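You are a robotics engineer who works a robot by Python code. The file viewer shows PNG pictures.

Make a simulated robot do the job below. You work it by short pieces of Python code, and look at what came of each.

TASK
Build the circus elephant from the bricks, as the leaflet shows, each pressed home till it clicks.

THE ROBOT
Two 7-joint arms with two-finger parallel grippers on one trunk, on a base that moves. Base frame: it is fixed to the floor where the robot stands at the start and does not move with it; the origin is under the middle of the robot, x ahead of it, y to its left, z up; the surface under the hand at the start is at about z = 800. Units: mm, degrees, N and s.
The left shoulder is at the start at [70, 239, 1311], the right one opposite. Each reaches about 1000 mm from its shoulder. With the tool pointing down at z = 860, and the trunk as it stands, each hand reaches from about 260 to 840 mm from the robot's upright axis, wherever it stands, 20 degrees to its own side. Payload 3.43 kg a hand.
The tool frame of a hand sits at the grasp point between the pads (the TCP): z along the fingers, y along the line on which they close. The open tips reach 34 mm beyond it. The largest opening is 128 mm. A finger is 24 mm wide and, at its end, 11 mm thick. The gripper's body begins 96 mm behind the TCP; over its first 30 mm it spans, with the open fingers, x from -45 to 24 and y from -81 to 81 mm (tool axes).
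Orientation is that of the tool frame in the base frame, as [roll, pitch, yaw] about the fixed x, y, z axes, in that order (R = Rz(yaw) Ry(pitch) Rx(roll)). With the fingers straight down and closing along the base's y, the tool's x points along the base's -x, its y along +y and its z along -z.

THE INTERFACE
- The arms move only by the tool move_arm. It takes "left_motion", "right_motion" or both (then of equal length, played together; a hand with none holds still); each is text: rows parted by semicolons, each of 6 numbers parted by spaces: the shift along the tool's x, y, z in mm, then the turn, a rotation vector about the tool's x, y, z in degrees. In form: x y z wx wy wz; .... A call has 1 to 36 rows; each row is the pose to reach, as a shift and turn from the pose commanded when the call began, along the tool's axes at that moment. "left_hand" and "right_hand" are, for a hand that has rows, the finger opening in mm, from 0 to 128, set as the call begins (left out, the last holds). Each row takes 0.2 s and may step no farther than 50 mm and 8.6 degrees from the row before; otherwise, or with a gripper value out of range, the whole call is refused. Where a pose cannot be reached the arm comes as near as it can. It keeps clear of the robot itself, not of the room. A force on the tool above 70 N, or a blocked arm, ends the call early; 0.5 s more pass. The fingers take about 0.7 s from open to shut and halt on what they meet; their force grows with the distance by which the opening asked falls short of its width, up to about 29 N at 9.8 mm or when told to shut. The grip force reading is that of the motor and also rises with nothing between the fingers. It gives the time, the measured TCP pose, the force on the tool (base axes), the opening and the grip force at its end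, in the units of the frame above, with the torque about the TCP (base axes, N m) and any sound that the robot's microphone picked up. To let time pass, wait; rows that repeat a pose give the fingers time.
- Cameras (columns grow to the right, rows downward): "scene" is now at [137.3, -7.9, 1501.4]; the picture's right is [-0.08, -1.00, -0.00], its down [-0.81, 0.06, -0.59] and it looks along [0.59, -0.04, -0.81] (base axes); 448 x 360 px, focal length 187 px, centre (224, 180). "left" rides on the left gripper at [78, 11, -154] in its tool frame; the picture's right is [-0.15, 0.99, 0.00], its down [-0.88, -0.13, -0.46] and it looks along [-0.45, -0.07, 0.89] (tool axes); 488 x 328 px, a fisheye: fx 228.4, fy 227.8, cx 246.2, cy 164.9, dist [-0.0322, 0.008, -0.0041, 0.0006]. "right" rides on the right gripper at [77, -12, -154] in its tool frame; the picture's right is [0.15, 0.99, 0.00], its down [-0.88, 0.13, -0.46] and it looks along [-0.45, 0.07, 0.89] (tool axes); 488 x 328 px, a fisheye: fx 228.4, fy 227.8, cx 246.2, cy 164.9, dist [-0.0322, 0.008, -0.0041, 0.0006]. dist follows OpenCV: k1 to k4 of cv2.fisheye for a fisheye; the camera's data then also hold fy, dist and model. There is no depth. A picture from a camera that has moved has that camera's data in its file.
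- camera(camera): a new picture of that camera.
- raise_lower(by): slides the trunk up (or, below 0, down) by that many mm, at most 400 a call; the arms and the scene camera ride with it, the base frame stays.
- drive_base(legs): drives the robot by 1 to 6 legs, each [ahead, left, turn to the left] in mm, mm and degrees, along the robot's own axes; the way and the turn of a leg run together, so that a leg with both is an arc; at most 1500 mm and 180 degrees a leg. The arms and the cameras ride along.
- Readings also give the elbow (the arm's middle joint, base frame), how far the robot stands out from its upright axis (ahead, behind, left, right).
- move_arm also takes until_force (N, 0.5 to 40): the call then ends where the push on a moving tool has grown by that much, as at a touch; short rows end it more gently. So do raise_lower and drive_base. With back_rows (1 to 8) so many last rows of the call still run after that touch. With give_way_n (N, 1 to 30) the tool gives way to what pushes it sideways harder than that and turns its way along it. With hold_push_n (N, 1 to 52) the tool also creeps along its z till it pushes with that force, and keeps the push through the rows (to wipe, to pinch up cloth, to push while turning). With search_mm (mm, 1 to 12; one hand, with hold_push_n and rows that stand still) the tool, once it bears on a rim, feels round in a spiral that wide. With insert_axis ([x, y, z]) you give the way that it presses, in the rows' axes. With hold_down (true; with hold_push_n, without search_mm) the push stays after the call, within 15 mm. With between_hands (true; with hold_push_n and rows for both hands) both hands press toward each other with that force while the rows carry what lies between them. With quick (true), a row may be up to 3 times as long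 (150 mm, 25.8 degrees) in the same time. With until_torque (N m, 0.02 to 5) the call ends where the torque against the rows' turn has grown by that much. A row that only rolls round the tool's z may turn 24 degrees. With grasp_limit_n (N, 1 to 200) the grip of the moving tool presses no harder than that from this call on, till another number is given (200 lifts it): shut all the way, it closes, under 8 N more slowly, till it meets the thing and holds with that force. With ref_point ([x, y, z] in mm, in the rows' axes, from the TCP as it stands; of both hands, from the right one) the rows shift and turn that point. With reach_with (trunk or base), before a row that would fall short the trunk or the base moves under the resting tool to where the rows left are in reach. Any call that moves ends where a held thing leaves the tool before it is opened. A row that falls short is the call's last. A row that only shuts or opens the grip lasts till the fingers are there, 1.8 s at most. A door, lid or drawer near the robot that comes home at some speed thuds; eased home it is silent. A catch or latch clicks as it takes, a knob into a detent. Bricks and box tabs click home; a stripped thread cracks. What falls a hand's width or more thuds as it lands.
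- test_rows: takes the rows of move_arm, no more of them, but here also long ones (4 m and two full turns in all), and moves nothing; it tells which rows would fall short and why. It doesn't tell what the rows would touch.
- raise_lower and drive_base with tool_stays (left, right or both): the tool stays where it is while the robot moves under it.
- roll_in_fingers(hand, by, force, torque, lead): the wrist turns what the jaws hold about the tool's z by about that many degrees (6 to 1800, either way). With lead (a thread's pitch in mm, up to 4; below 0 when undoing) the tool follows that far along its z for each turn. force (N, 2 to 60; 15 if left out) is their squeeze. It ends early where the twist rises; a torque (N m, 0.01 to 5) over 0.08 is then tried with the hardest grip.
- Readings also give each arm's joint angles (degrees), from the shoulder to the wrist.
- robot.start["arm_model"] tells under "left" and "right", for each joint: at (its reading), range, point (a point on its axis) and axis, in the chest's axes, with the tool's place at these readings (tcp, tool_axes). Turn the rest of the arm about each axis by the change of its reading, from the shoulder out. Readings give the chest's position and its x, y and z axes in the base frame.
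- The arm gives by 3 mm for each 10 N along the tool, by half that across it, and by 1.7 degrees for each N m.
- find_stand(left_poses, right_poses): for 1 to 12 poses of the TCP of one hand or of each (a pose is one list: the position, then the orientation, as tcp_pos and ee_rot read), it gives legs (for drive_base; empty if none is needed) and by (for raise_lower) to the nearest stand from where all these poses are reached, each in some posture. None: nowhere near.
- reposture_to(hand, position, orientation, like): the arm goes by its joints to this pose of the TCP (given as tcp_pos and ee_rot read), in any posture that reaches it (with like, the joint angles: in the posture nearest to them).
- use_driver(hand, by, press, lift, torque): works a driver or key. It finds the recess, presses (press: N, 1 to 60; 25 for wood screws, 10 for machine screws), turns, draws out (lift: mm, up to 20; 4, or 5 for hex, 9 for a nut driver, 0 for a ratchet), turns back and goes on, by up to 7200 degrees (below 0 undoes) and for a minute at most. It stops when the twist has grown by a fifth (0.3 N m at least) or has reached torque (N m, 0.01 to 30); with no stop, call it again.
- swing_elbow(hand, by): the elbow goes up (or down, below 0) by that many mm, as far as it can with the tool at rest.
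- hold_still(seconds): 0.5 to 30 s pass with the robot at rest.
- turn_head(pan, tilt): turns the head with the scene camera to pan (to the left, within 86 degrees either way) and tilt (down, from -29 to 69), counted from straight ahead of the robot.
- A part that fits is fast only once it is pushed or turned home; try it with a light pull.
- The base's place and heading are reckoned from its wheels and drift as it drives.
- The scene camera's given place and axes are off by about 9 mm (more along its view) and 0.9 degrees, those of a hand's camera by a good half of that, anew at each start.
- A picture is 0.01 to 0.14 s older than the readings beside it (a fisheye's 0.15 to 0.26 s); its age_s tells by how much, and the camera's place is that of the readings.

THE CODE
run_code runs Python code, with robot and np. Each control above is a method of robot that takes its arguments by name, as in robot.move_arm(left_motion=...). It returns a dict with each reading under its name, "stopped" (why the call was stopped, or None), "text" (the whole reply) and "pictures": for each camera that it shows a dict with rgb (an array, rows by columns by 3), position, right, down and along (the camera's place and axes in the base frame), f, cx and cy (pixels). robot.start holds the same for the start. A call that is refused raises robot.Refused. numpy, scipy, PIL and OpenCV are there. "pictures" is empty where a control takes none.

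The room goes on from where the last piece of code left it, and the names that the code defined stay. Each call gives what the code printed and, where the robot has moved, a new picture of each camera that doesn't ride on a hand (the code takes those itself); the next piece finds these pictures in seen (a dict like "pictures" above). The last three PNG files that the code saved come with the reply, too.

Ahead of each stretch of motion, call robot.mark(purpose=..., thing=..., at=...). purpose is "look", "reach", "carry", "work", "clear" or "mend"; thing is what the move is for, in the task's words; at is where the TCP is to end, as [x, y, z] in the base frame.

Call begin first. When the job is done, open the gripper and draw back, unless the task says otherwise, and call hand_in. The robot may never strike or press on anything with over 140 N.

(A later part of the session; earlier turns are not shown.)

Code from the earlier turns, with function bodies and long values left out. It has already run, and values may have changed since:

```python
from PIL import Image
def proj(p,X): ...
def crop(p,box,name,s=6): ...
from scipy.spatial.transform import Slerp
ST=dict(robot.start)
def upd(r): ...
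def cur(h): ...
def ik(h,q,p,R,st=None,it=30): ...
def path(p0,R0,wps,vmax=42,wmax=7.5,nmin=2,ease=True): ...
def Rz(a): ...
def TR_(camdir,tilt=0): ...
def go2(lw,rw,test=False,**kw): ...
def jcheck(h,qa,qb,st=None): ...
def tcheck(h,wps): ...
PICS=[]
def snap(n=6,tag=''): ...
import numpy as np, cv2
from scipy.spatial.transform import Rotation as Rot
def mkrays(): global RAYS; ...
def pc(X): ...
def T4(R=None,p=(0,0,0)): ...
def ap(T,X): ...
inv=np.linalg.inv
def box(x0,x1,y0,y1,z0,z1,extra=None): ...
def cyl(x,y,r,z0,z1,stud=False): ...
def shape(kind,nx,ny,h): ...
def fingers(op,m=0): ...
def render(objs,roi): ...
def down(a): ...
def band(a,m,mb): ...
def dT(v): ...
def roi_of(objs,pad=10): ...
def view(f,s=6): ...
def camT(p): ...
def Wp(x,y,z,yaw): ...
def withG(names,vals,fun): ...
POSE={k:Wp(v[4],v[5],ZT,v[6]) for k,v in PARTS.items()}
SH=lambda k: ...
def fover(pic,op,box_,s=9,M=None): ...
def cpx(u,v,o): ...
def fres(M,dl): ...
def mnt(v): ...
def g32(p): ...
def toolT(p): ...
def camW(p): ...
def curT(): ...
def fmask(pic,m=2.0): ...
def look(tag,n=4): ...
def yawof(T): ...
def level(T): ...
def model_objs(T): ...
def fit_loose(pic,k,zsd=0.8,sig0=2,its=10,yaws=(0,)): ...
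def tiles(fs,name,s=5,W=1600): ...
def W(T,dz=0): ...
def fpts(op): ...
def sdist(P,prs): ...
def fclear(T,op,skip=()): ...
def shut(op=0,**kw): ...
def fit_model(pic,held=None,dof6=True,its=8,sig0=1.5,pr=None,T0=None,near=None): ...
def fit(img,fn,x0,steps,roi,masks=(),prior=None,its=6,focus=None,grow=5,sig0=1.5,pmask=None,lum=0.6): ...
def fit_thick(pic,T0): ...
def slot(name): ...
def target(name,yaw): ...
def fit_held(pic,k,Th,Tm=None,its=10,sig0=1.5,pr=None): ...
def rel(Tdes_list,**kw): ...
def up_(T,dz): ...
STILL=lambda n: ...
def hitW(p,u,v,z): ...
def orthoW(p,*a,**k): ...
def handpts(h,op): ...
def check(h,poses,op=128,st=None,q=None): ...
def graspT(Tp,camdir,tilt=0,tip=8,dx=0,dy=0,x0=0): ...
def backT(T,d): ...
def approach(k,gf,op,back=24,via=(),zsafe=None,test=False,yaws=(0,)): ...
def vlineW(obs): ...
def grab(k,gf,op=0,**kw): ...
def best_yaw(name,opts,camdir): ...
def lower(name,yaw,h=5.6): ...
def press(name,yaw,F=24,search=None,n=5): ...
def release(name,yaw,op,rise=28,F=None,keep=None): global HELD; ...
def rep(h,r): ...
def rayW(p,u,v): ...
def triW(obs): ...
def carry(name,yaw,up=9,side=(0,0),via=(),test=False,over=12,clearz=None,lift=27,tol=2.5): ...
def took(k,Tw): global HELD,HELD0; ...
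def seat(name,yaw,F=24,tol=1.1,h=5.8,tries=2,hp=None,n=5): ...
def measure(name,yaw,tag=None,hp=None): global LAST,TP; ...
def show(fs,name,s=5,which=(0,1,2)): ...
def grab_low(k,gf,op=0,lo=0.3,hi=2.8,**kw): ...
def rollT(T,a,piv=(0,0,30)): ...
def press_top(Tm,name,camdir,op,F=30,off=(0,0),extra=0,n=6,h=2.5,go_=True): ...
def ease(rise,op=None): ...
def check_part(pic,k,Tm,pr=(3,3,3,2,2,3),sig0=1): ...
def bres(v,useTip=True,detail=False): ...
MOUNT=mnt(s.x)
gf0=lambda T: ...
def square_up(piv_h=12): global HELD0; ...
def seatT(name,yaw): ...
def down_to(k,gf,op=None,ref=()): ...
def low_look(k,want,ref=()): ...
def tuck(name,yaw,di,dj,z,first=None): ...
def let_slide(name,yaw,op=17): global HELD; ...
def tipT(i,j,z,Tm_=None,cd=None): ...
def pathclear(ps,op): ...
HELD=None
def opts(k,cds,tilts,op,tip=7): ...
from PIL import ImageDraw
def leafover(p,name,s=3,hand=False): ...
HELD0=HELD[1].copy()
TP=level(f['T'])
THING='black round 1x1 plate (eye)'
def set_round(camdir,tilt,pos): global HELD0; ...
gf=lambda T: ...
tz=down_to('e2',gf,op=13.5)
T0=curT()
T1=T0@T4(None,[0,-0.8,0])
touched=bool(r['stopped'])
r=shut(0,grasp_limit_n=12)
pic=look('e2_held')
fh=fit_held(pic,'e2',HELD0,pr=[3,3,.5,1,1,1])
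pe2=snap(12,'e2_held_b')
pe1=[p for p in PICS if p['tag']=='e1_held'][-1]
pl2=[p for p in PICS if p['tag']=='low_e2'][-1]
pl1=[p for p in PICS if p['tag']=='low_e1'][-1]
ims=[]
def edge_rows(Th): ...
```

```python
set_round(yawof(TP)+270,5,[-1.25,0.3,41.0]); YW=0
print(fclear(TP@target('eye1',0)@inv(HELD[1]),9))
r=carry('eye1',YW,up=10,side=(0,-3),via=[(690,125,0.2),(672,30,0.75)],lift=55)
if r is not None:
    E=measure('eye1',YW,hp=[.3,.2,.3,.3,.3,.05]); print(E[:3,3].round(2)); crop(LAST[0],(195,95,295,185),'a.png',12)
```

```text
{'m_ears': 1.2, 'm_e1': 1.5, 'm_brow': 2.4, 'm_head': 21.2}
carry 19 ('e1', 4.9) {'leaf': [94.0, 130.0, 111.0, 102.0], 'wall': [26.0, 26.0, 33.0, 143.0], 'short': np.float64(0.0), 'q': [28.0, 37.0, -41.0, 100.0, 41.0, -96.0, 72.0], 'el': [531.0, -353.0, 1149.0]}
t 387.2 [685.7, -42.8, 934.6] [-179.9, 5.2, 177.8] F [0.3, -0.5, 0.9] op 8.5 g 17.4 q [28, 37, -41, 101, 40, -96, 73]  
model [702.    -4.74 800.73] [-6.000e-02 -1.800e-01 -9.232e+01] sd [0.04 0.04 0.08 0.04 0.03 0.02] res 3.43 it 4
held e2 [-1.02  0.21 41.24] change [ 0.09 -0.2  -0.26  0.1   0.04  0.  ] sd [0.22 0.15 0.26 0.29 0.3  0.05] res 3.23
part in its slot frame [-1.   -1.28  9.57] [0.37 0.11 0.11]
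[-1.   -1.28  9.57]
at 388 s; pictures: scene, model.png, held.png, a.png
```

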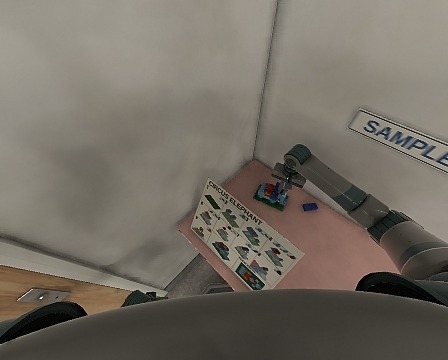

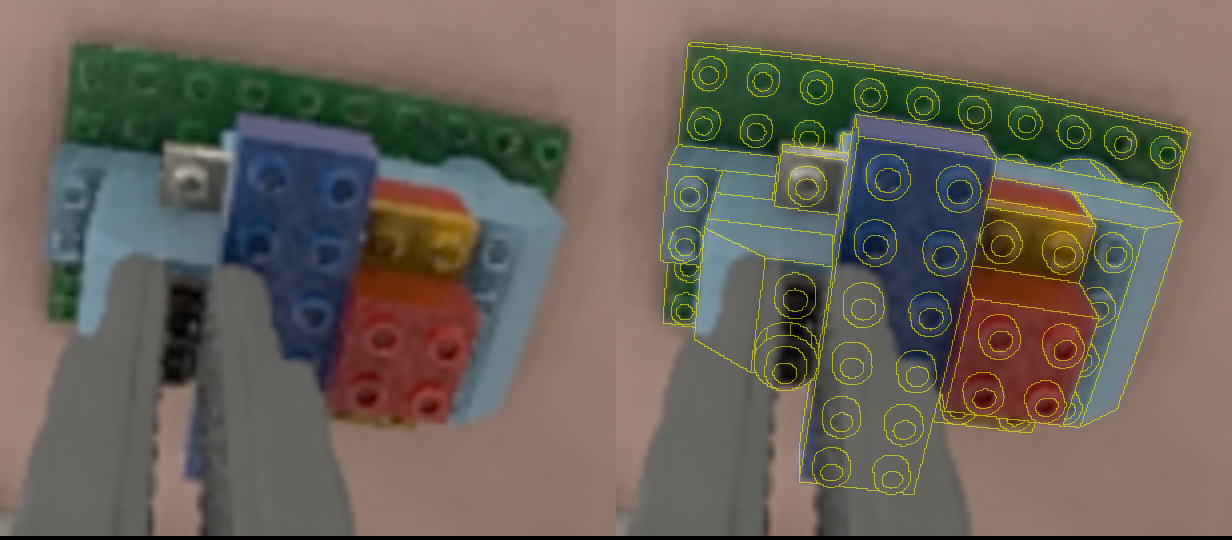

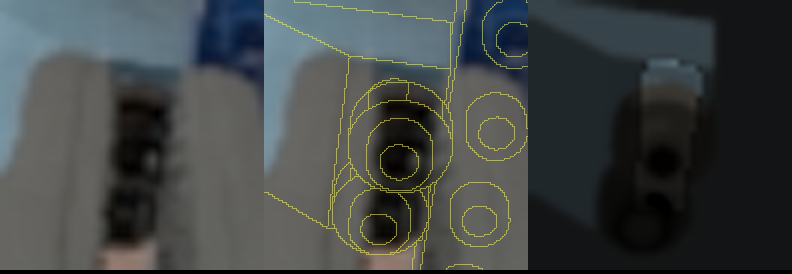

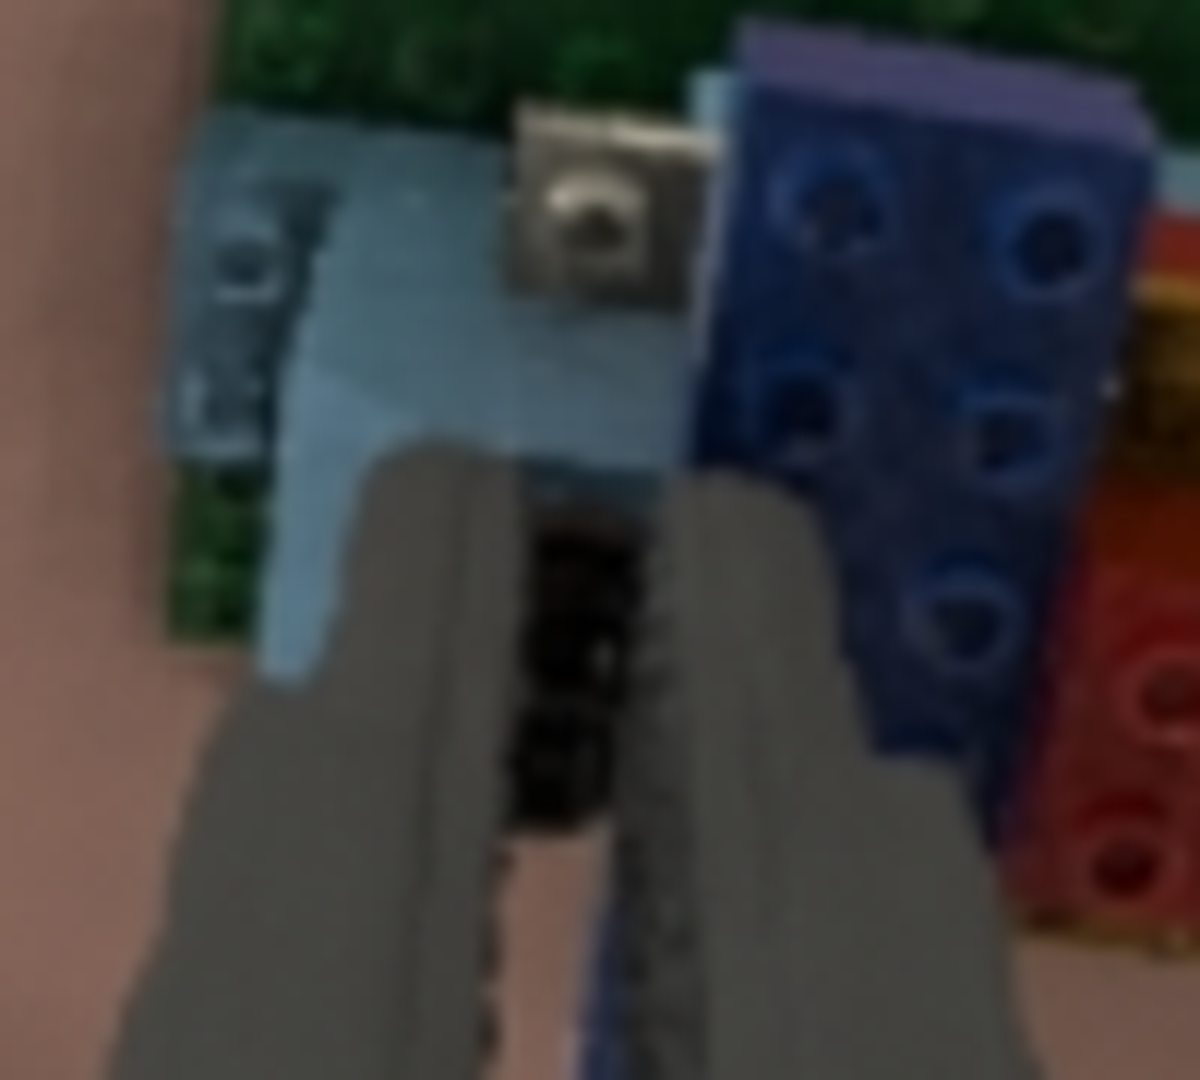

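```python
HP=[.3,.2,.3,.3,.3,.05]
Ts=seatT('eye1',YW); Rm=Rz(yawof(TP)); robot.mark(purpose='carry',thing=THING,at=Ts[:3,3].round().tolist())
A=up_(T4(None,Rm@[0,-1.0,0])@Ts,6.8); B=up_(T4(None,Rm@[0,-0.25,0])@Ts,5.4)
r=rel([A,B,B]); E=measure('eye1',YW,hp=HP); print(ST['right_mean force'])
if np.hypot(*E[:2,3])<0.6 and E[2,3]<6.2: r=press('eye1',YW,F=14,n=5); print(r.get('heard'))
```

```text
t 388.5 [685.1, -43.9, 930.4] [-179.9, 5.2, 177.8] F [0.2, 0.3, 0.3] op 8.5 g 17.6 q [28, 36, -41, 100, 40, -96, 72]  
model [700.1   -4.68 799.29] [-5.00e-02 -2.00e-01 -9.23e+01] sd [0.04 0.04 0.08 0.04 0.03 0.02] res 3.26 it 4
held e2 [-1.    0.24 41.25] change [ 0.06 -0.23 -0.27  0.09  0.02 -0.  ] sd [0.24 0.15 0.26 0.3  0.3  0.05] res 3.35
part in its slot frame [-0.17 -0.87  6.27] [0.34 0.12 0.09]
[0.01, -0.23, 0.42]
at 389 s; pictures: scene, model.png, held.png
```

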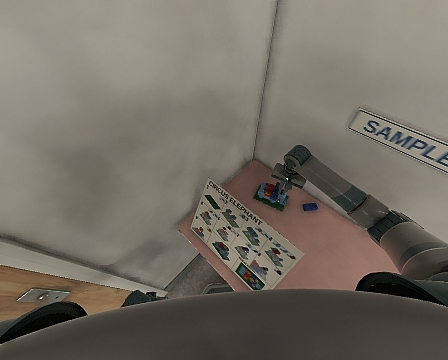

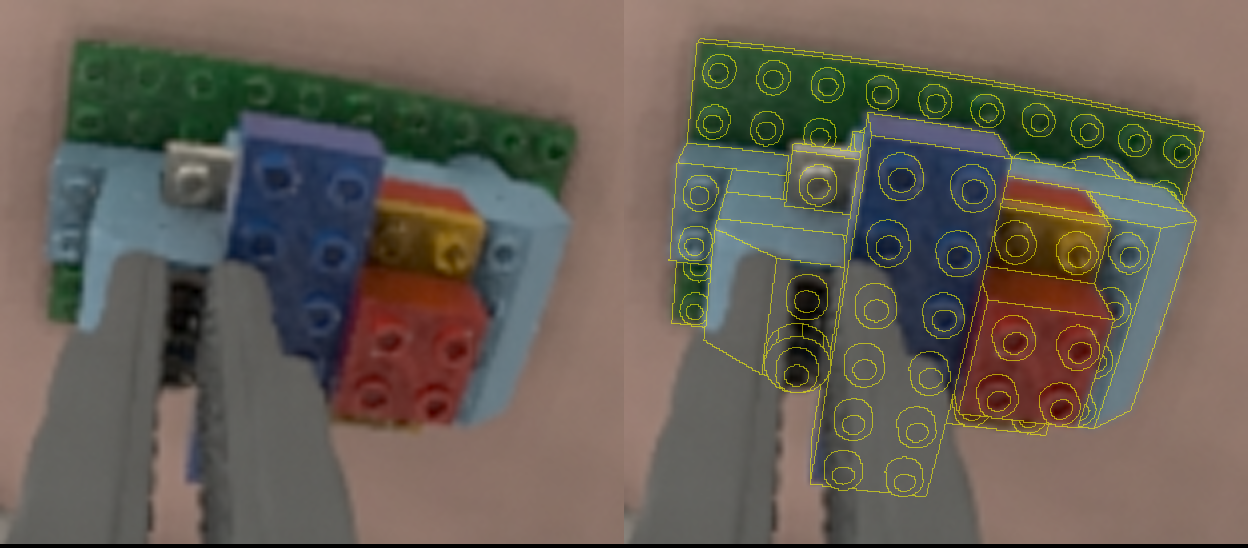

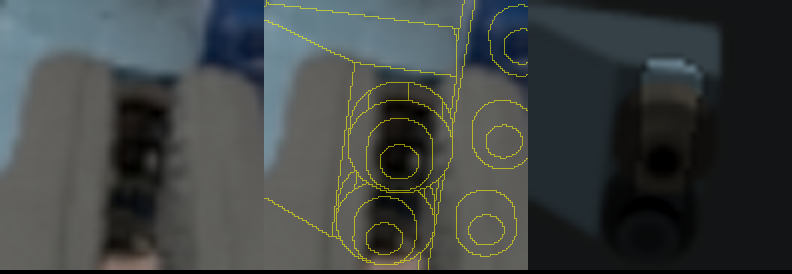

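```python
Ts=seatT('eye1',YW); Rm=Rz(yawof(TP)); B=up_(T4(None,Rm@[0,-0.1,0])@Ts,5.0)
r=rel([B,B]); E=measure('eye1',YW,hp=HP); print(ST['right_mean force'])
if np.hypot(*E[:2,3])<0.6 and E[2,3]<6.2: r=press('eye1',YW,F=14,n=5); print(r.get('heard'))
```

```text
t 389.7 [686.7, -44.9, 929.7] [-179.9, 5.2, 177.8] F [0.5, 0.2, -0.6] op 8.5 g 17.8 q [28, 36, -41, 100, 40, -96, 72]  
model [700.83  -5.35 800.03] [ -0.12  -0.11 -92.27] sd [0.04 0.04 0.08 0.04 0.03 0.02] res 3.31 it 5
held e2 [-1.01  0.22 41.28] change [ 0.08 -0.22 -0.3   0.1   0.03  0.  ] sd [0.24 0.15 0.26 0.3  0.3  0.05] res 3.22
part in its slot frame [ 0.11 -0.39  5.67] [0.41 0.03 0.06]
[-0.5, -0.03, 0.11]
t 391.5 [685.5, -45.1, 923.1] [-179.9, 5.2, 177.8] F [-2.2, -1.4, 10.2] op 8.5 g 17.3 q [28, 36, -41, 99, 40, -95, 72]  {'right_mean force': [-1.82, -1.39, 7.6]}
from seat [-1.18 -0.29 -1.23]
None
at 392 s; pictures: scene, model.png, held.png
```

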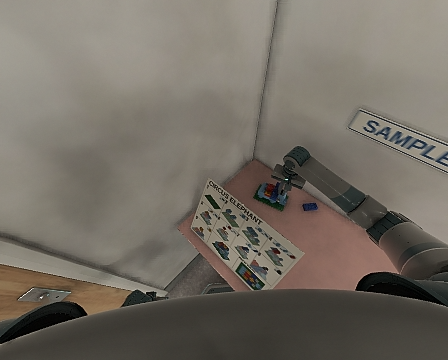

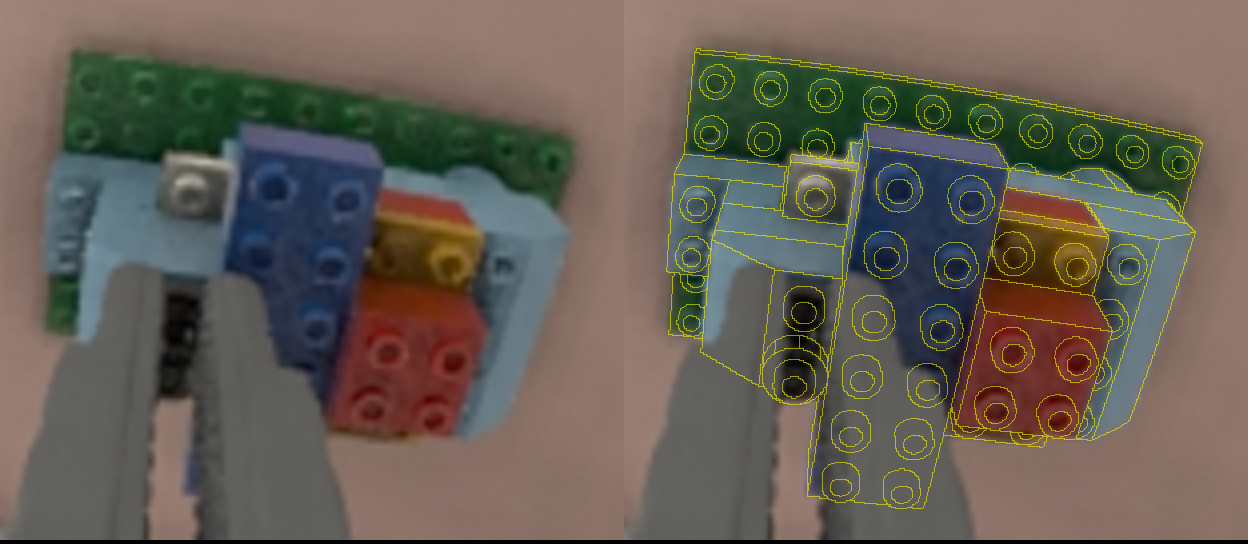

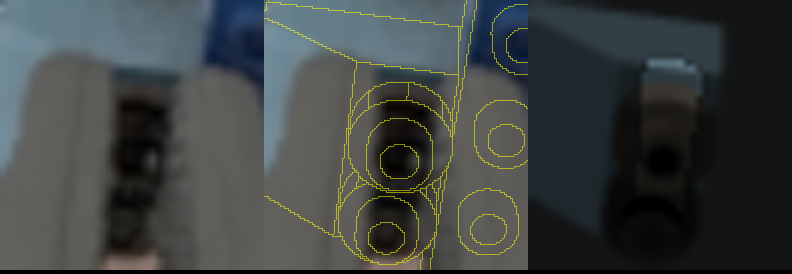

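```python
E=measure('eye1',YW,hp=[1,.3,.5,3,.5,.05]); print(ST['right_mean force'],ST['right_wrist_torque'],ST.get('heard')); crop(LAST[0],(205,110,285,185),'a.png',14); print(fclear(T4(None,[0,0,0])@curT(),8.5))
```

```text
model [699.36  -5.88 800.02] [-3.000e-02 -1.300e-01 -9.255e+01] sd [0.04 0.04 0.08 0.03 0.03 0.02] res 3.31 it 4
held e2 [-1.12 -0.37 41.36] change [ 0.67 -0.1  -0.37  0.99  0.08  0.  ] sd [0.32 0.19 0.12 1.52 0.49 0.05] res 2.67
part in its slot frame [ 0.39  0.82 -1.31] [1.22 0.11 0.34]
[-2.22, -1.54, 11.4] [-0.07, 0.14, 0.02] click
{'m_ears': 0.3, 'm_e1': 0.7, 'm_brow': 1.5, 'm_head': 20.2}
at 392 s; pictures: scene, model.png, held.png, a.png
```

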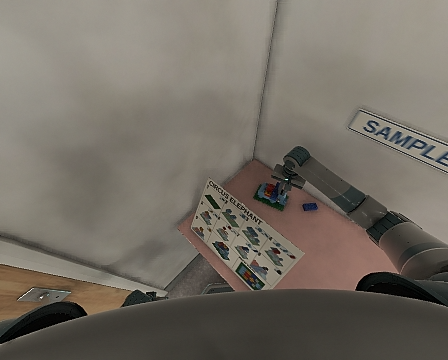

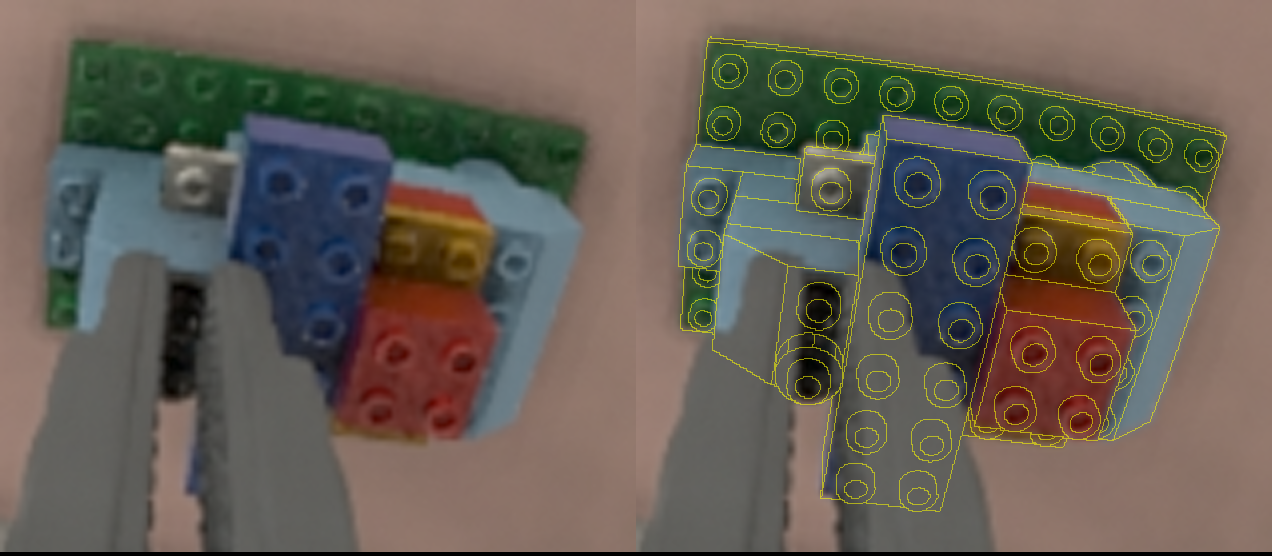

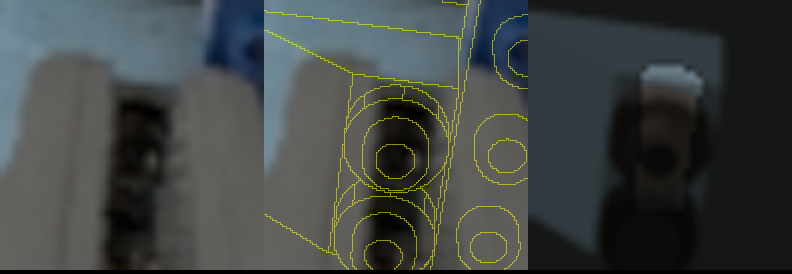

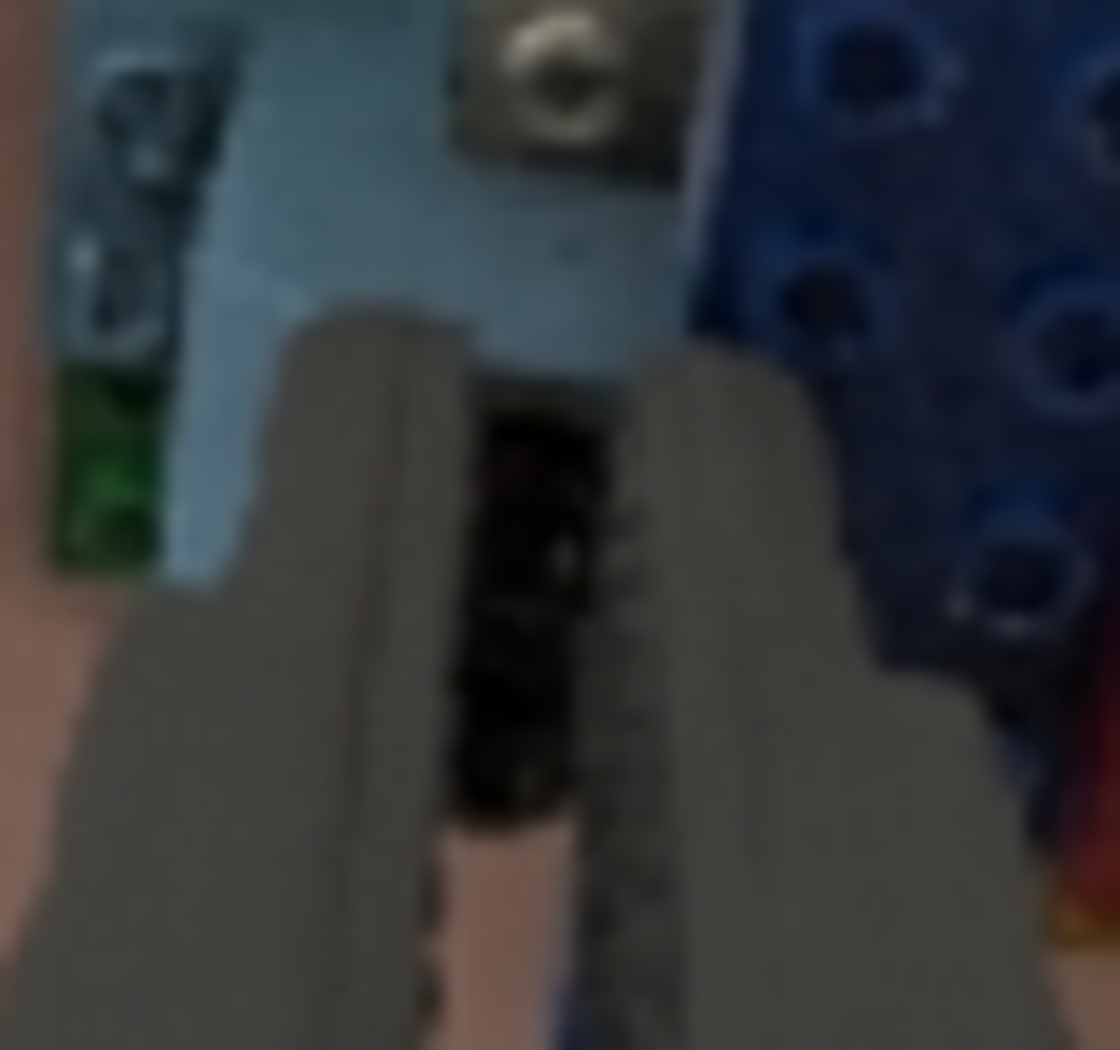

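```python
ST.pop('heard',None)
r=press('eye1',YW,F=20,n=5); print(r.get('heard'))
r2=upd(robot.hold_still(seconds=0.5)); print(r2.get('heard'),r2['right_mean force'])
```

```text
t 393.2 [685.7, -45.1, 922.8] [-179.9, 5.4, 177.7] F [-2.4, -2.7, 19.6] op 8.5 g 17.7 q [28, 36, -41, 99, 40, -95, 72]  {'right_mean force': [-2.2, -2.29, 16.9], 'heard': 'click'}
from seat [ 0.9  -0.46 -1.61]
click
None [-2.55, -2.54, 19.76]
at 394 s; pictures: scene
```

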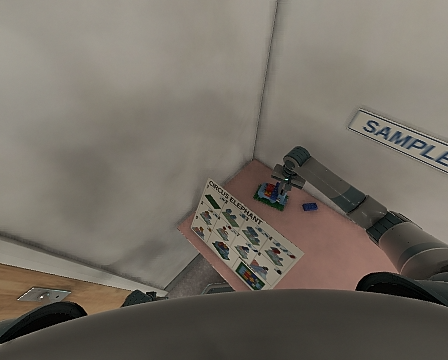

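```python
r=release('eye1',YW,18,rise=24)
pic=look('after_eyes'); f=fit_model(pic,its=10,pr=[9,9,9,.3,.3,3]); TP=level(f['T']); show([f],'model.png',5,(0,1))
opts('hat',(257.5,250,265),(0,-6,6),46)
opts('hat',(167.5,),(-10,-15,-20),46)
```

```text
t 394.3 [685.8, -45.0, 922.9] [-179.9, 5.3, 177.8] F [-0.7, -0.7, 6.2] op 8.5 g 17.1 q [28, 36, -41, 99, 40, -95, 72]  
t 396.2 [686.0, -45.1, 945.4] [-179.9, 5.2, 177.8] F [0.2, -0.9, 0.6] op 18.3 g 0.1 q [28, 37, -40, 102, 41, -98, 73]  {'heard': 'pop, click'}
model [700.83  -4.54 799.6 ] [-2.000e-02 -2.100e-01 -9.253e+01] sd [0.04 0.04 0.09 0.04 0.04 0.03] res 3.18 it 4
hat 258 0 [12.0, 17.0, 17.0, 130.0] [218.0, 217.0, 173.0] 0.0 [31.0, 33.0, -68.0, 101.0, 41.0, -85.0, 14.0] {'m_ears': 67.3, 'plate': 81.0, 'm_ypl': 82.0, 'm_red4': 82.3}
hat 258 -6 [13.0, 16.0, 16.0, 114.0] [194.0, 184.0, 177.0] 0.0 [33.0, 30.0, -69.0, 97.0, 43.0, -90.0, 14.0] {'m_ears': 67.3, 'plate': 80.4, 'm_ypl': 80.8, 'm_red4': 81.1}
hat 258 6 [10.0, 19.0, 19.0, 147.0] [235.0, 236.0, 170.0] 0.0 [28.0, 36.0, -67.0, 104.0, 39.0, -78.0, 15.0] {'m_ears': 67.5, 'plate': 81.5, 'm_ypl': 83.2, 'm_red4': 83.7}
hat 250 0 [12.0, 17.0, 17.0, 126.0] [219.0, 217.0, 178.0] 0.0 [30.0, 32.0, -66.0, 101.0, 40.0, -85.0, 21.0] {'m_ears': 66.3, 'plate': 80.6, 'm_ypl': 82.0, 'm_red4': 82.3}
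hat 250 -6 [12.0, 19.0, 19.0, 110.0] [194.0, 184.0, 181.0] 0.0 [32.0, 29.0, -67.0, 97.0, 43.0, -91.0, 20.0] {'m_ears': 65.3, 'plate': 79.9, 'm_ypl': 80.0, 'm_red4': 80.3}
hat 250 6 [12.0, 15.0, 15.0, 143.0] [236.0, 236.0, 176.0] 0.0 [27.0, 35.0, -65.0, 104.0, 37.0, -80.0, 22.0] {'m_ears': 68.0, 'plate': 81.3, 'm_ypl': 84.1, 'm_red4': 84.6}
hat 265 0 [8.0, 17.0, 17.0, 133.0] [208.0, 217.0, 168.0] 0.0 [32.0, 33.0, -69.0, 101.0, 42.0, -84.0, 8.0] {'m_ears': 67.6, 'plate': 81.9, 'm_ypl': 82.8, 'm_red4': 83.1}
hat 265 -6 [6.0, 12.0, 12.0, 117.0] [186.0, 185.0, 173.0] 0.0 [34.0, 30.0, -71.0, 97.0, 43.0, -90.0, 8.0] {'m_ears': 67.6, 'plate': 81.6, 'm_ypl': 82.5, 'm_red4': 82.8}
hat 265 6 [9.0, 22.0, 22.0, 150.0] [225.0, 236.0, 165.0] 0.0 [30.0, 36.0, -68.0, 104.0, 40.0, -77.0, 7.0] {'m_ears': 67.6, 'plate': 82.4, 'm_ypl': 83.1, 'm_red4': 83.6}
hat 168 -10 [15.0, 62.0, 42.0, 84.0] [181.0, 213.0, 213.0] 0.0 [19.0, 25.0, -41.0, 96.0, 41.0, -95.0, 84.0] {'m_ears': 96.3, 'plate': 98.8, 'm_rump': 103.5, 'm_ypl': 105.6}
hat 168 -15 [36.0, 83.0, 53.0, 83.0] [180.0, 189.0, 189.0] 0.0 [19.0, 25.0, -39.0, 92.0, 46.0, -95.0, 81.0] {'m_ears': 91.1, 'plate': 97.1, 'm_rump': 98.2, 'm_ypl': 100.4}
hat 168 -20 [55.0, 103.0, 60.0, 81.0] [179.0, 163.0, 163.0] 0.0 [20.0, 25.0, -38.0, 89.0, 51.0, -95.0, 78.0] {'m_ears': 86.2, 'm_rump': 93.1, 'plate': 93.8, 'm_ypl': 95.4}
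at 397 s; pictures: scene, model.png
```

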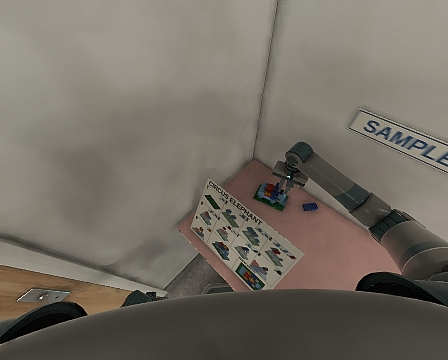

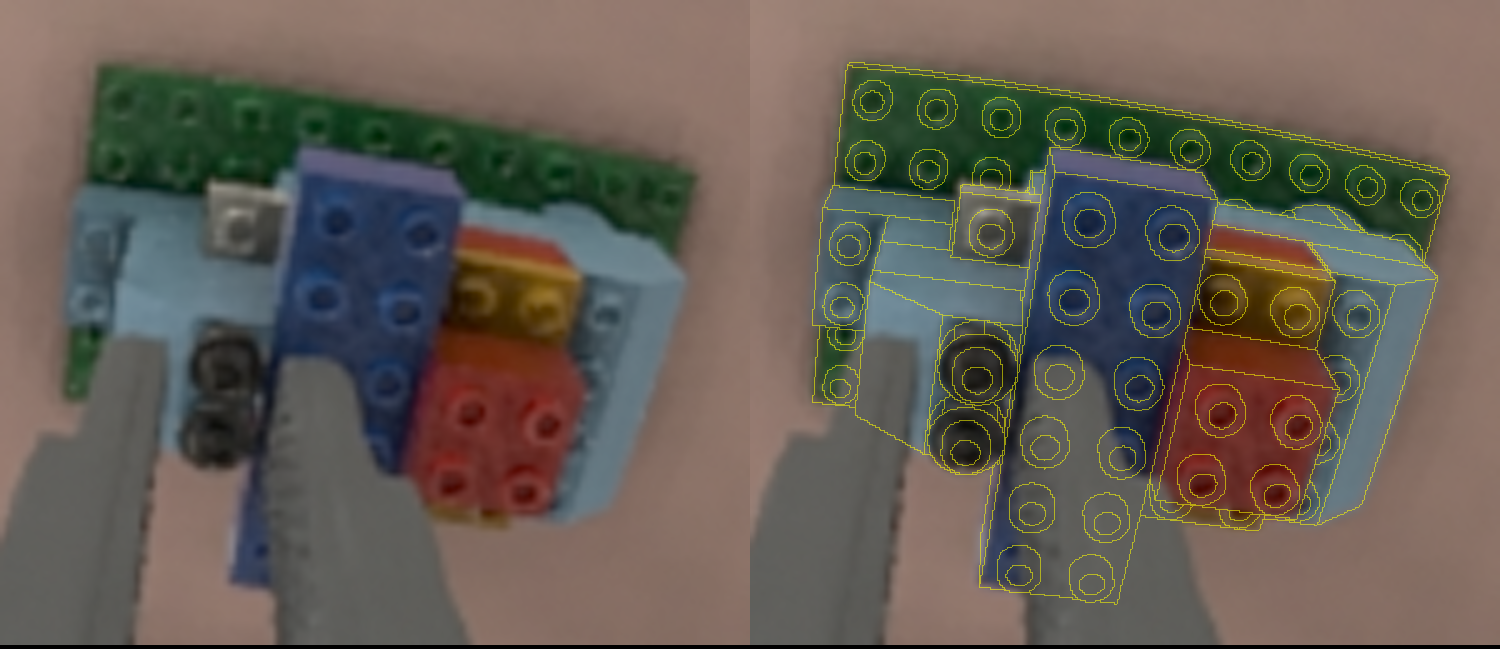

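```python
ZE=12*6.4+11; cdE=yawof(TP)+270
Tt=tipT(7.5,2.5-3.5/16,ZE,cd=cdE); T0=curT(); print((Tt-T0)[:3,3])
robot.mark(purpose='mend',thing=THING,at=Tt[:3,3].round().tolist())
sl=Slerp([0,1],Rot.from_matrix([T0[:3,:3],Tt[:3,:3]]))
A=T4(sl(0.5).as_matrix(),(T0[:3,3]+Tt[:3,3])/2+[0,0,9]); B=up_(Tt,10)
r=rel([A,B,up_(Tt,5),up_(Tt,4)],right_hand=2,grasp_limit_n=200)
pic=look('over_eye1'); f=fit_model(pic,its=10,pr=[9,9,9,.3,.3,3]); TP=level(f['T'])
tp=ap(inv(f['T']),ap(curT(),[0,0,34])); print('tips from the near eye',tp-[40,-8,ZE],ST['right_opening'])
if abs(tp[0]-40)<3.5 and -7<tp[1]+8<-1.2 and ST['right_opening']<4:
    r=upd(robot.move_arm(right_motion=STILL(6),hold_push_n=22)); rep('right',r); print((curT()[:3,3]-Tt[:3,3]).round(2),r['right_wrist_torque'])
```

```text
[  1.97892337   1.10785842 -24.4002372 ]
t 397.8 [689.4, -44.1, 927.7] [179.9, 0.0, 177.3] F [0.0, 0.3, 4.3] op 0.0 g 22.7 q [29, 36, -40, 96, 45, -97, 70]  
model [702.37  -5.42 800.72] [ 7.000e-02 -7.000e-02 -9.248e+01] sd [0.04 0.03 0.08 0.03 0.03 0.02] res 3.4 it 3
tips from the near eye [-0.74795923 -3.16605029  5.14568327] 0.0
t 399.7 [689.4, -44.0, 927.4] [180.0, 0.2, 177.2] F [-2.9, -4.1, 21.7] op 0.0 g 23.1 q [29, 35, -40, 96, 45, -97, 70]  {'right_mean force': [-2.44, -2.98, 17.95]}
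[ 1.82 -0.01  6.  ] [-0.16, -0.01, 0.01]
at 400 s; pictures: scene
```

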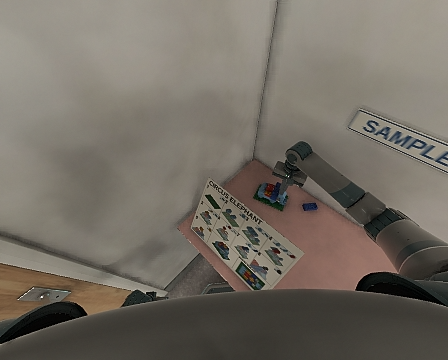

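```python
pa=[p for p in PICS if p['tag']=='after_eyes'][-1]; pb=[p for p in PICS if p['tag']=='over_eye1'][-1]; pc_=look('pressing_eye1')
def enh(p,box,s,g=0.6,mx=150):
    a=np.clip(p['rgb'][box[1]:box[3],box[0]:box[2]]/mx,0,1)**g*255; return Image.fromarray(a.astype(np.uint8)).resize(((box[2]-box[0])*s,(box[3]-box[1])*s),Image.BICUBIC)
def circ(p,Tm,c,r,z):
    a=np.linspace(0,2*np.pi,60); P=ap(Tm,np.c_[c[0]+r*np.cos(a),c[1]+r*np.sin(a),np.full(60,z)])
    C=camW(p); q=dict(p); q.update(position=C[:3,3],right=C[:3,0],down=C[:3,1],along=C[:3,2]); return proj(q,P)
def eyeview(p,box,s=20,dz=(0,0)):
    im=enh(p,box,s); im2=im.copy(); d=ImageDraw.Draw(im2); Tm=camW(p)@p['plate']
    for c,dz_ in zip(((40,-8),(40,8)),dz):
        for r_,z,col in ((7.65,76.8,(0,255,255)),(7.65,83.2,(255,255,0)),(4.75,87.8,(255,0,0))):
            uv=(circ(p,Tm,c,r_,z+dz_)+0.5-np.array(box[:2]))*s; d.line([tuple(x) for x in uv],fill=col)
    return Image.fromarray(np.concatenate([np.asarray(im),np.asarray(im2)],1))
eyeview(pa,(225,120,262,170)).save('a.png')
f=fit_model(pc_,its=10,pr=[9,9,9,.3,.3,3]); eyeview(pc_,(215,115,275,185),12).save('b.png')
for k in ('e1','e2','brow'): check_part(pa,k,camW(pa)@pa['plate'],pr=(4,4,4,3,3,1),sig0=1.5)
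print(ST['right_mean force'],ST['right_wrist_torque'])
```

```text
model [702.47  -5.57 800.77] [ 6.000e-02 -1.100e-01 -9.254e+01] sd [0.04 0.03 0.08 0.03 0.04 0.02] res 3.4 it 3
e1 off its seat [-0.4  -1.59  1.69 -3.38  0.87 -0.14] sd [0.16 0.4  0.75 1.35 1.25 0.98] res 2.84
e2 off its seat [-0.34  1.13 -1.71 -0.58  0.21  0.01] sd [0.17 0.23 0.1  1.32 1.39 0.97] res 3.08
brow off its seat [ 0.12 -0.43  1.72  0.36 -2.11  0.62] sd [0.15 0.24 0.11 0.65 0.54 0.35] res 2.91
[-2.97, -4.0, 21.9] [-0.13, 0.01, -0.02]
at 400 s; pictures: scene, a.png, b.png
```

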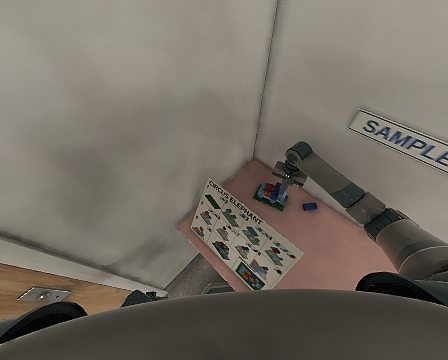

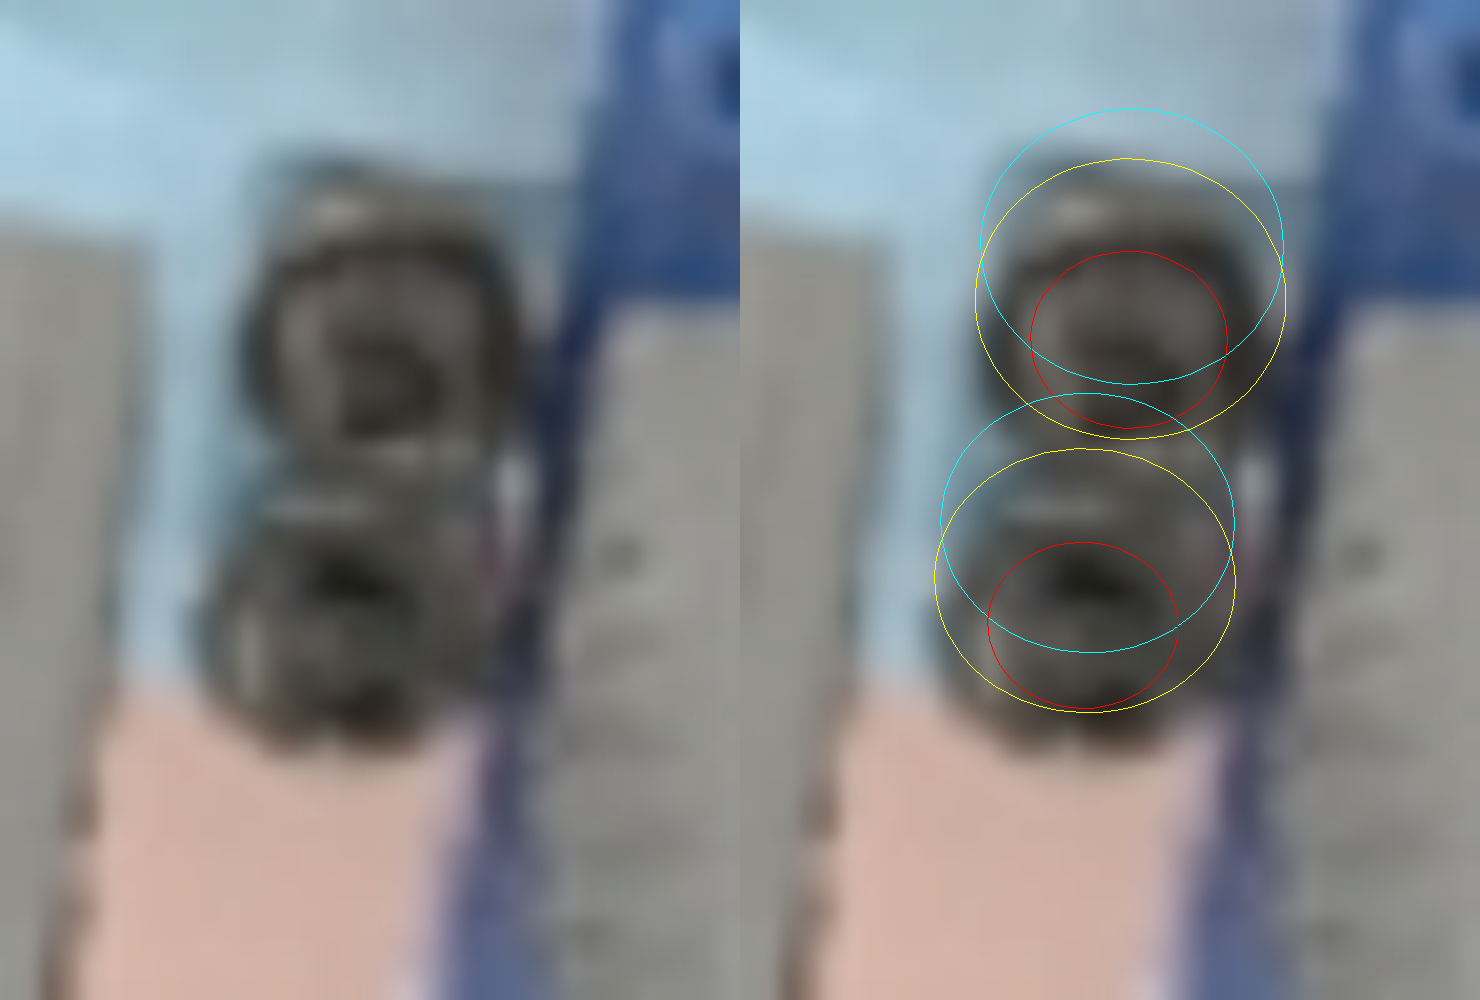

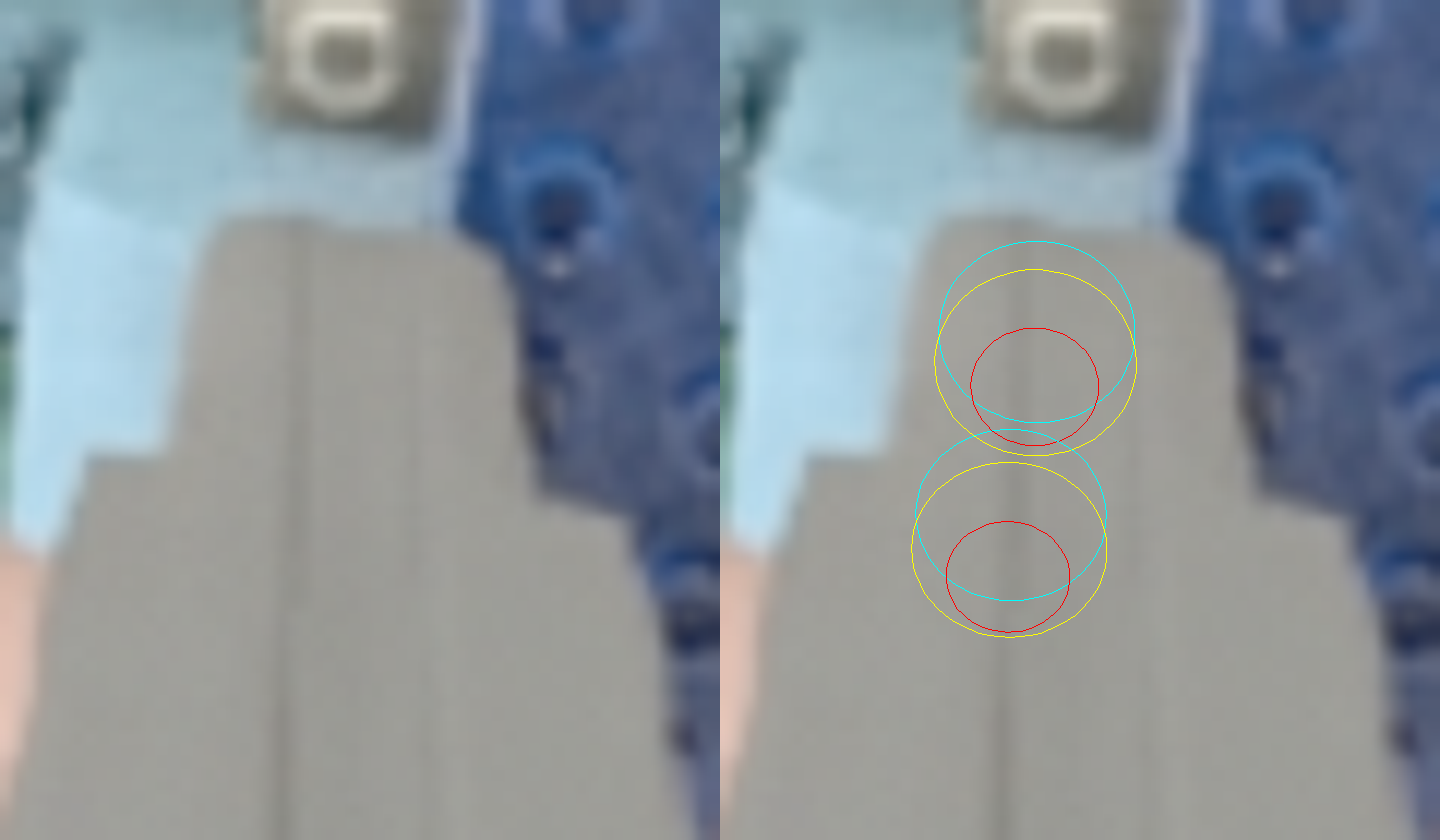

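```python
print(slot('eye1'),slot('eye2'))
ZE=6.4+12*6.4+11; TP=level(f['T']); T0=curT(); F=np.array(ST['right_mean force']); d=F[2]*0.42
Tt=tipT(7.5,3.5+3.5/16,ZE,cd=cdE); Tt[2,3]=T0[2,3]
robot.mark(purpose='mend',thing=THING,at=Tt[:3,3].round().tolist())
M_=Tt.copy(); M_[:3,3]=(T0[:3,3]+Tt[:3,3])/2
r=rel([up_(T0,d+1),up_(T0,d+6),up_(M_,d+7.5),up_(Tt,d+5),up_(Tt,d+4)])
pic=look('over_eye2'); f=fit_model(pic,its=10,pr=[9,9,9,.3,.3,3]); TP=level(f['T'])
tp=ap(inv(f['T']),ap(curT(),[0,0,34])); print('tips from the far eye',tp-[40,8,ZE],ST['right_mean force'])
if abs(tp[0]-40)<3.5 and 1.2<tp[1]-8<7:
    r=upd(robot.move_arm(right_motion=STILL(6),hold_push_n=22)); rep('right',r); print((curT()[:3,3]-Tt[:3,3]).round(2),r['right_wrist_torque'])
```

```text
[40.  -8.  83.2] [40.   8.  83.2]
t 401.5 [711.4, -44.3, 931.0] [179.9, -0.2, 177.3] F [0.1, -1.0, -0.1] op 0.0 g 22.6 q [31, 35, -39, 93, 46, -97, 67]  
model [701.57  -4.4  799.68] [ -0.15  -0.18 -92.44] sd [0.04 0.03 0.07 0.03 0.03 0.02] res 3.55 it 3
tips from the far eye [0.17780378 3.32554736 2.93075381] [0.34, 0.0, 0.04]
t 403.4 [711.1, -46.0, 927.6] [179.9, 0.1, 177.3] F [-2.3, -3.2, 22.4] op 0.0 g 22.7 q [31, 35, -39, 92, 45, -96, 66]  {'right_mean force': [-1.39, -2.02, 15.02]}
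[-1.09  0.04  0.2 ] [-0.11, 0.16, 0.03]
at 403 s; pictures: scene
```

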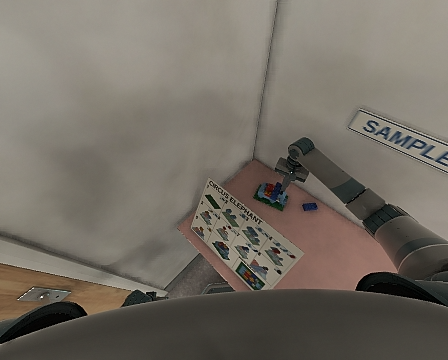

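```python
for a in (-5,-4,4,5):
    Tg=rollT(graspT(POSE['hat'],257.5,0,tip=8),a,piv=(0,0,28))
    ps=path(*cur('right'),[W(Tg,60),W(Tg)],vmax=30); q=np.array(ST['right_joint angles'])
    for p,R in ps[:-3]: q,e=ik('right',q,p,R,None)
    ck=check('right',[W(up_(Tg,35)),W(backT(Tg,24)),W(Tg)],46,q=q); print(a,Tg[:3,2].round(3),ck,fclear(Tg,46))
```

```text
-5 [-0.085  0.019 -0.996] {'leaf': [26.0, 37.0, 40.0, 129.0], 'wall': [217.0, 215.0, 179.0, 159.0], 'short': np.float64(0.0), 'q': [30.0, 33.0, -63.0, 98.0, 46.0, -84.0, 9.0], 'el': [518.0, -324.0, 1133.0]} {'hat': 7.8, 'm_ears': 63.1, 'plate': 77.5, 'm_ypl': 77.9}
-4 [-0.068  0.015 -0.998] {'leaf': [24.0, 33.0, 36.0, 128.0], 'wall': [217.0, 215.0, 179.0, 159.0], 'short': np.float64(0.0), 'q': [30.0, 33.0, -64.0, 99.0, 45.0, -84.0, 10.0], 'el': [519.0, -323.0, 1133.0]} {'hat': 7.9, 'm_ears': 64.1, 'plate': 78.4, 'm_ypl': 78.8}
4 [ 0.068 -0.015 -0.998] {'leaf': [5.0, -1.0, -1.0, 124.0], 'wall': [219.0, 218.0, 181.0, 161.0], 'short': np.float64(0.0), 'q': [31.0, 32.0, -69.0, 102.0, 36.0, -86.0, 17.0], 'el': [519.0, -317.0, 1132.0]} {'hat': 7.9, 'm_ears': 72.2, 'plate': 82.2, 'm_ypl': 86.9}
5 [ 0.085 -0.019 -0.996] {'leaf': [3.0, -6.0, -6.0, 124.0], 'wall': [219.0, 218.0, 181.0, 161.0], 'short': np.float64(0.0), 'q': [31.0, 32.0, -70.0, 102.0, 35.0, -86.0, 18.0], 'el': [519.0, -316.0, 1132.0]} {'hat': 7.8, 'm_ears': 73.2, 'plate': 82.2, 'm_ypl': 88.0}
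at 403 s; pictures: none, as the robot has not moved
```

```python
r=ease(16)
THING='yellow round 2x2 brick (hat)'
gf=lambda T:rollT(graspT(T,yawof(T)+270,0,tip=8.5),-4,piv=(0,0,28))
Tg=gf(POSE['hat']); T0=curT(); sl=Slerp([0,1],Rot.from_matrix([T0[:3,:3],Tg[:3,:3]]))
via=[(np.array([672,-34,948.]),sl(0.45).as_matrix()),(np.array([610,-10,925.]),sl(0.92).as_matrix()),(np.array([560,6,884.]),sl(1).as_matrix())]
g=approach('hat',gf,47,back=24,via=via,yaws=(0,-12,12))
```

```text
t 404.6 [709.8, -46.8, 945.0] [179.8, 0.1, 177.3] F [-0.1, -0.2, -0.2] op 0.0 g 22.8 q [31, 36, -38, 94, 46, -98, 68]  
grasp [537.4  12.3 842.2] {'hat': 8.4, 'm_ears': 63.6, 'plate': 78.2, 'm_ypl': 78.3} on the way ('m_ears', 7.0) {'leaf': [31.0, 35.0, 36.0, 125.0], 'wall': [69.0, 88.0, 88.0, 128.0], 'short': np.float64(0.0), 'q': [28.0, 32.0, -62.0, 99.0, 44.0, -85.0, 9.0], 'el': [514.0, -324.0, 1126.0]}
t 407.9 [541.3, 13.3, 864.4] [176.0, -0.2, -102.3] F [0.2, 0.5, -0.2] op 46.7 g 0.1 q [29, 33, -61, 103, 45, -89, 10]  
hat [537.   13.3 798.8] yaw -13.2 moved [ 1.5  0.6 -1. ] sd [0.07 0.14 0.35 0.33] res 3.18
at 408 s; pictures: scene, c.png
```

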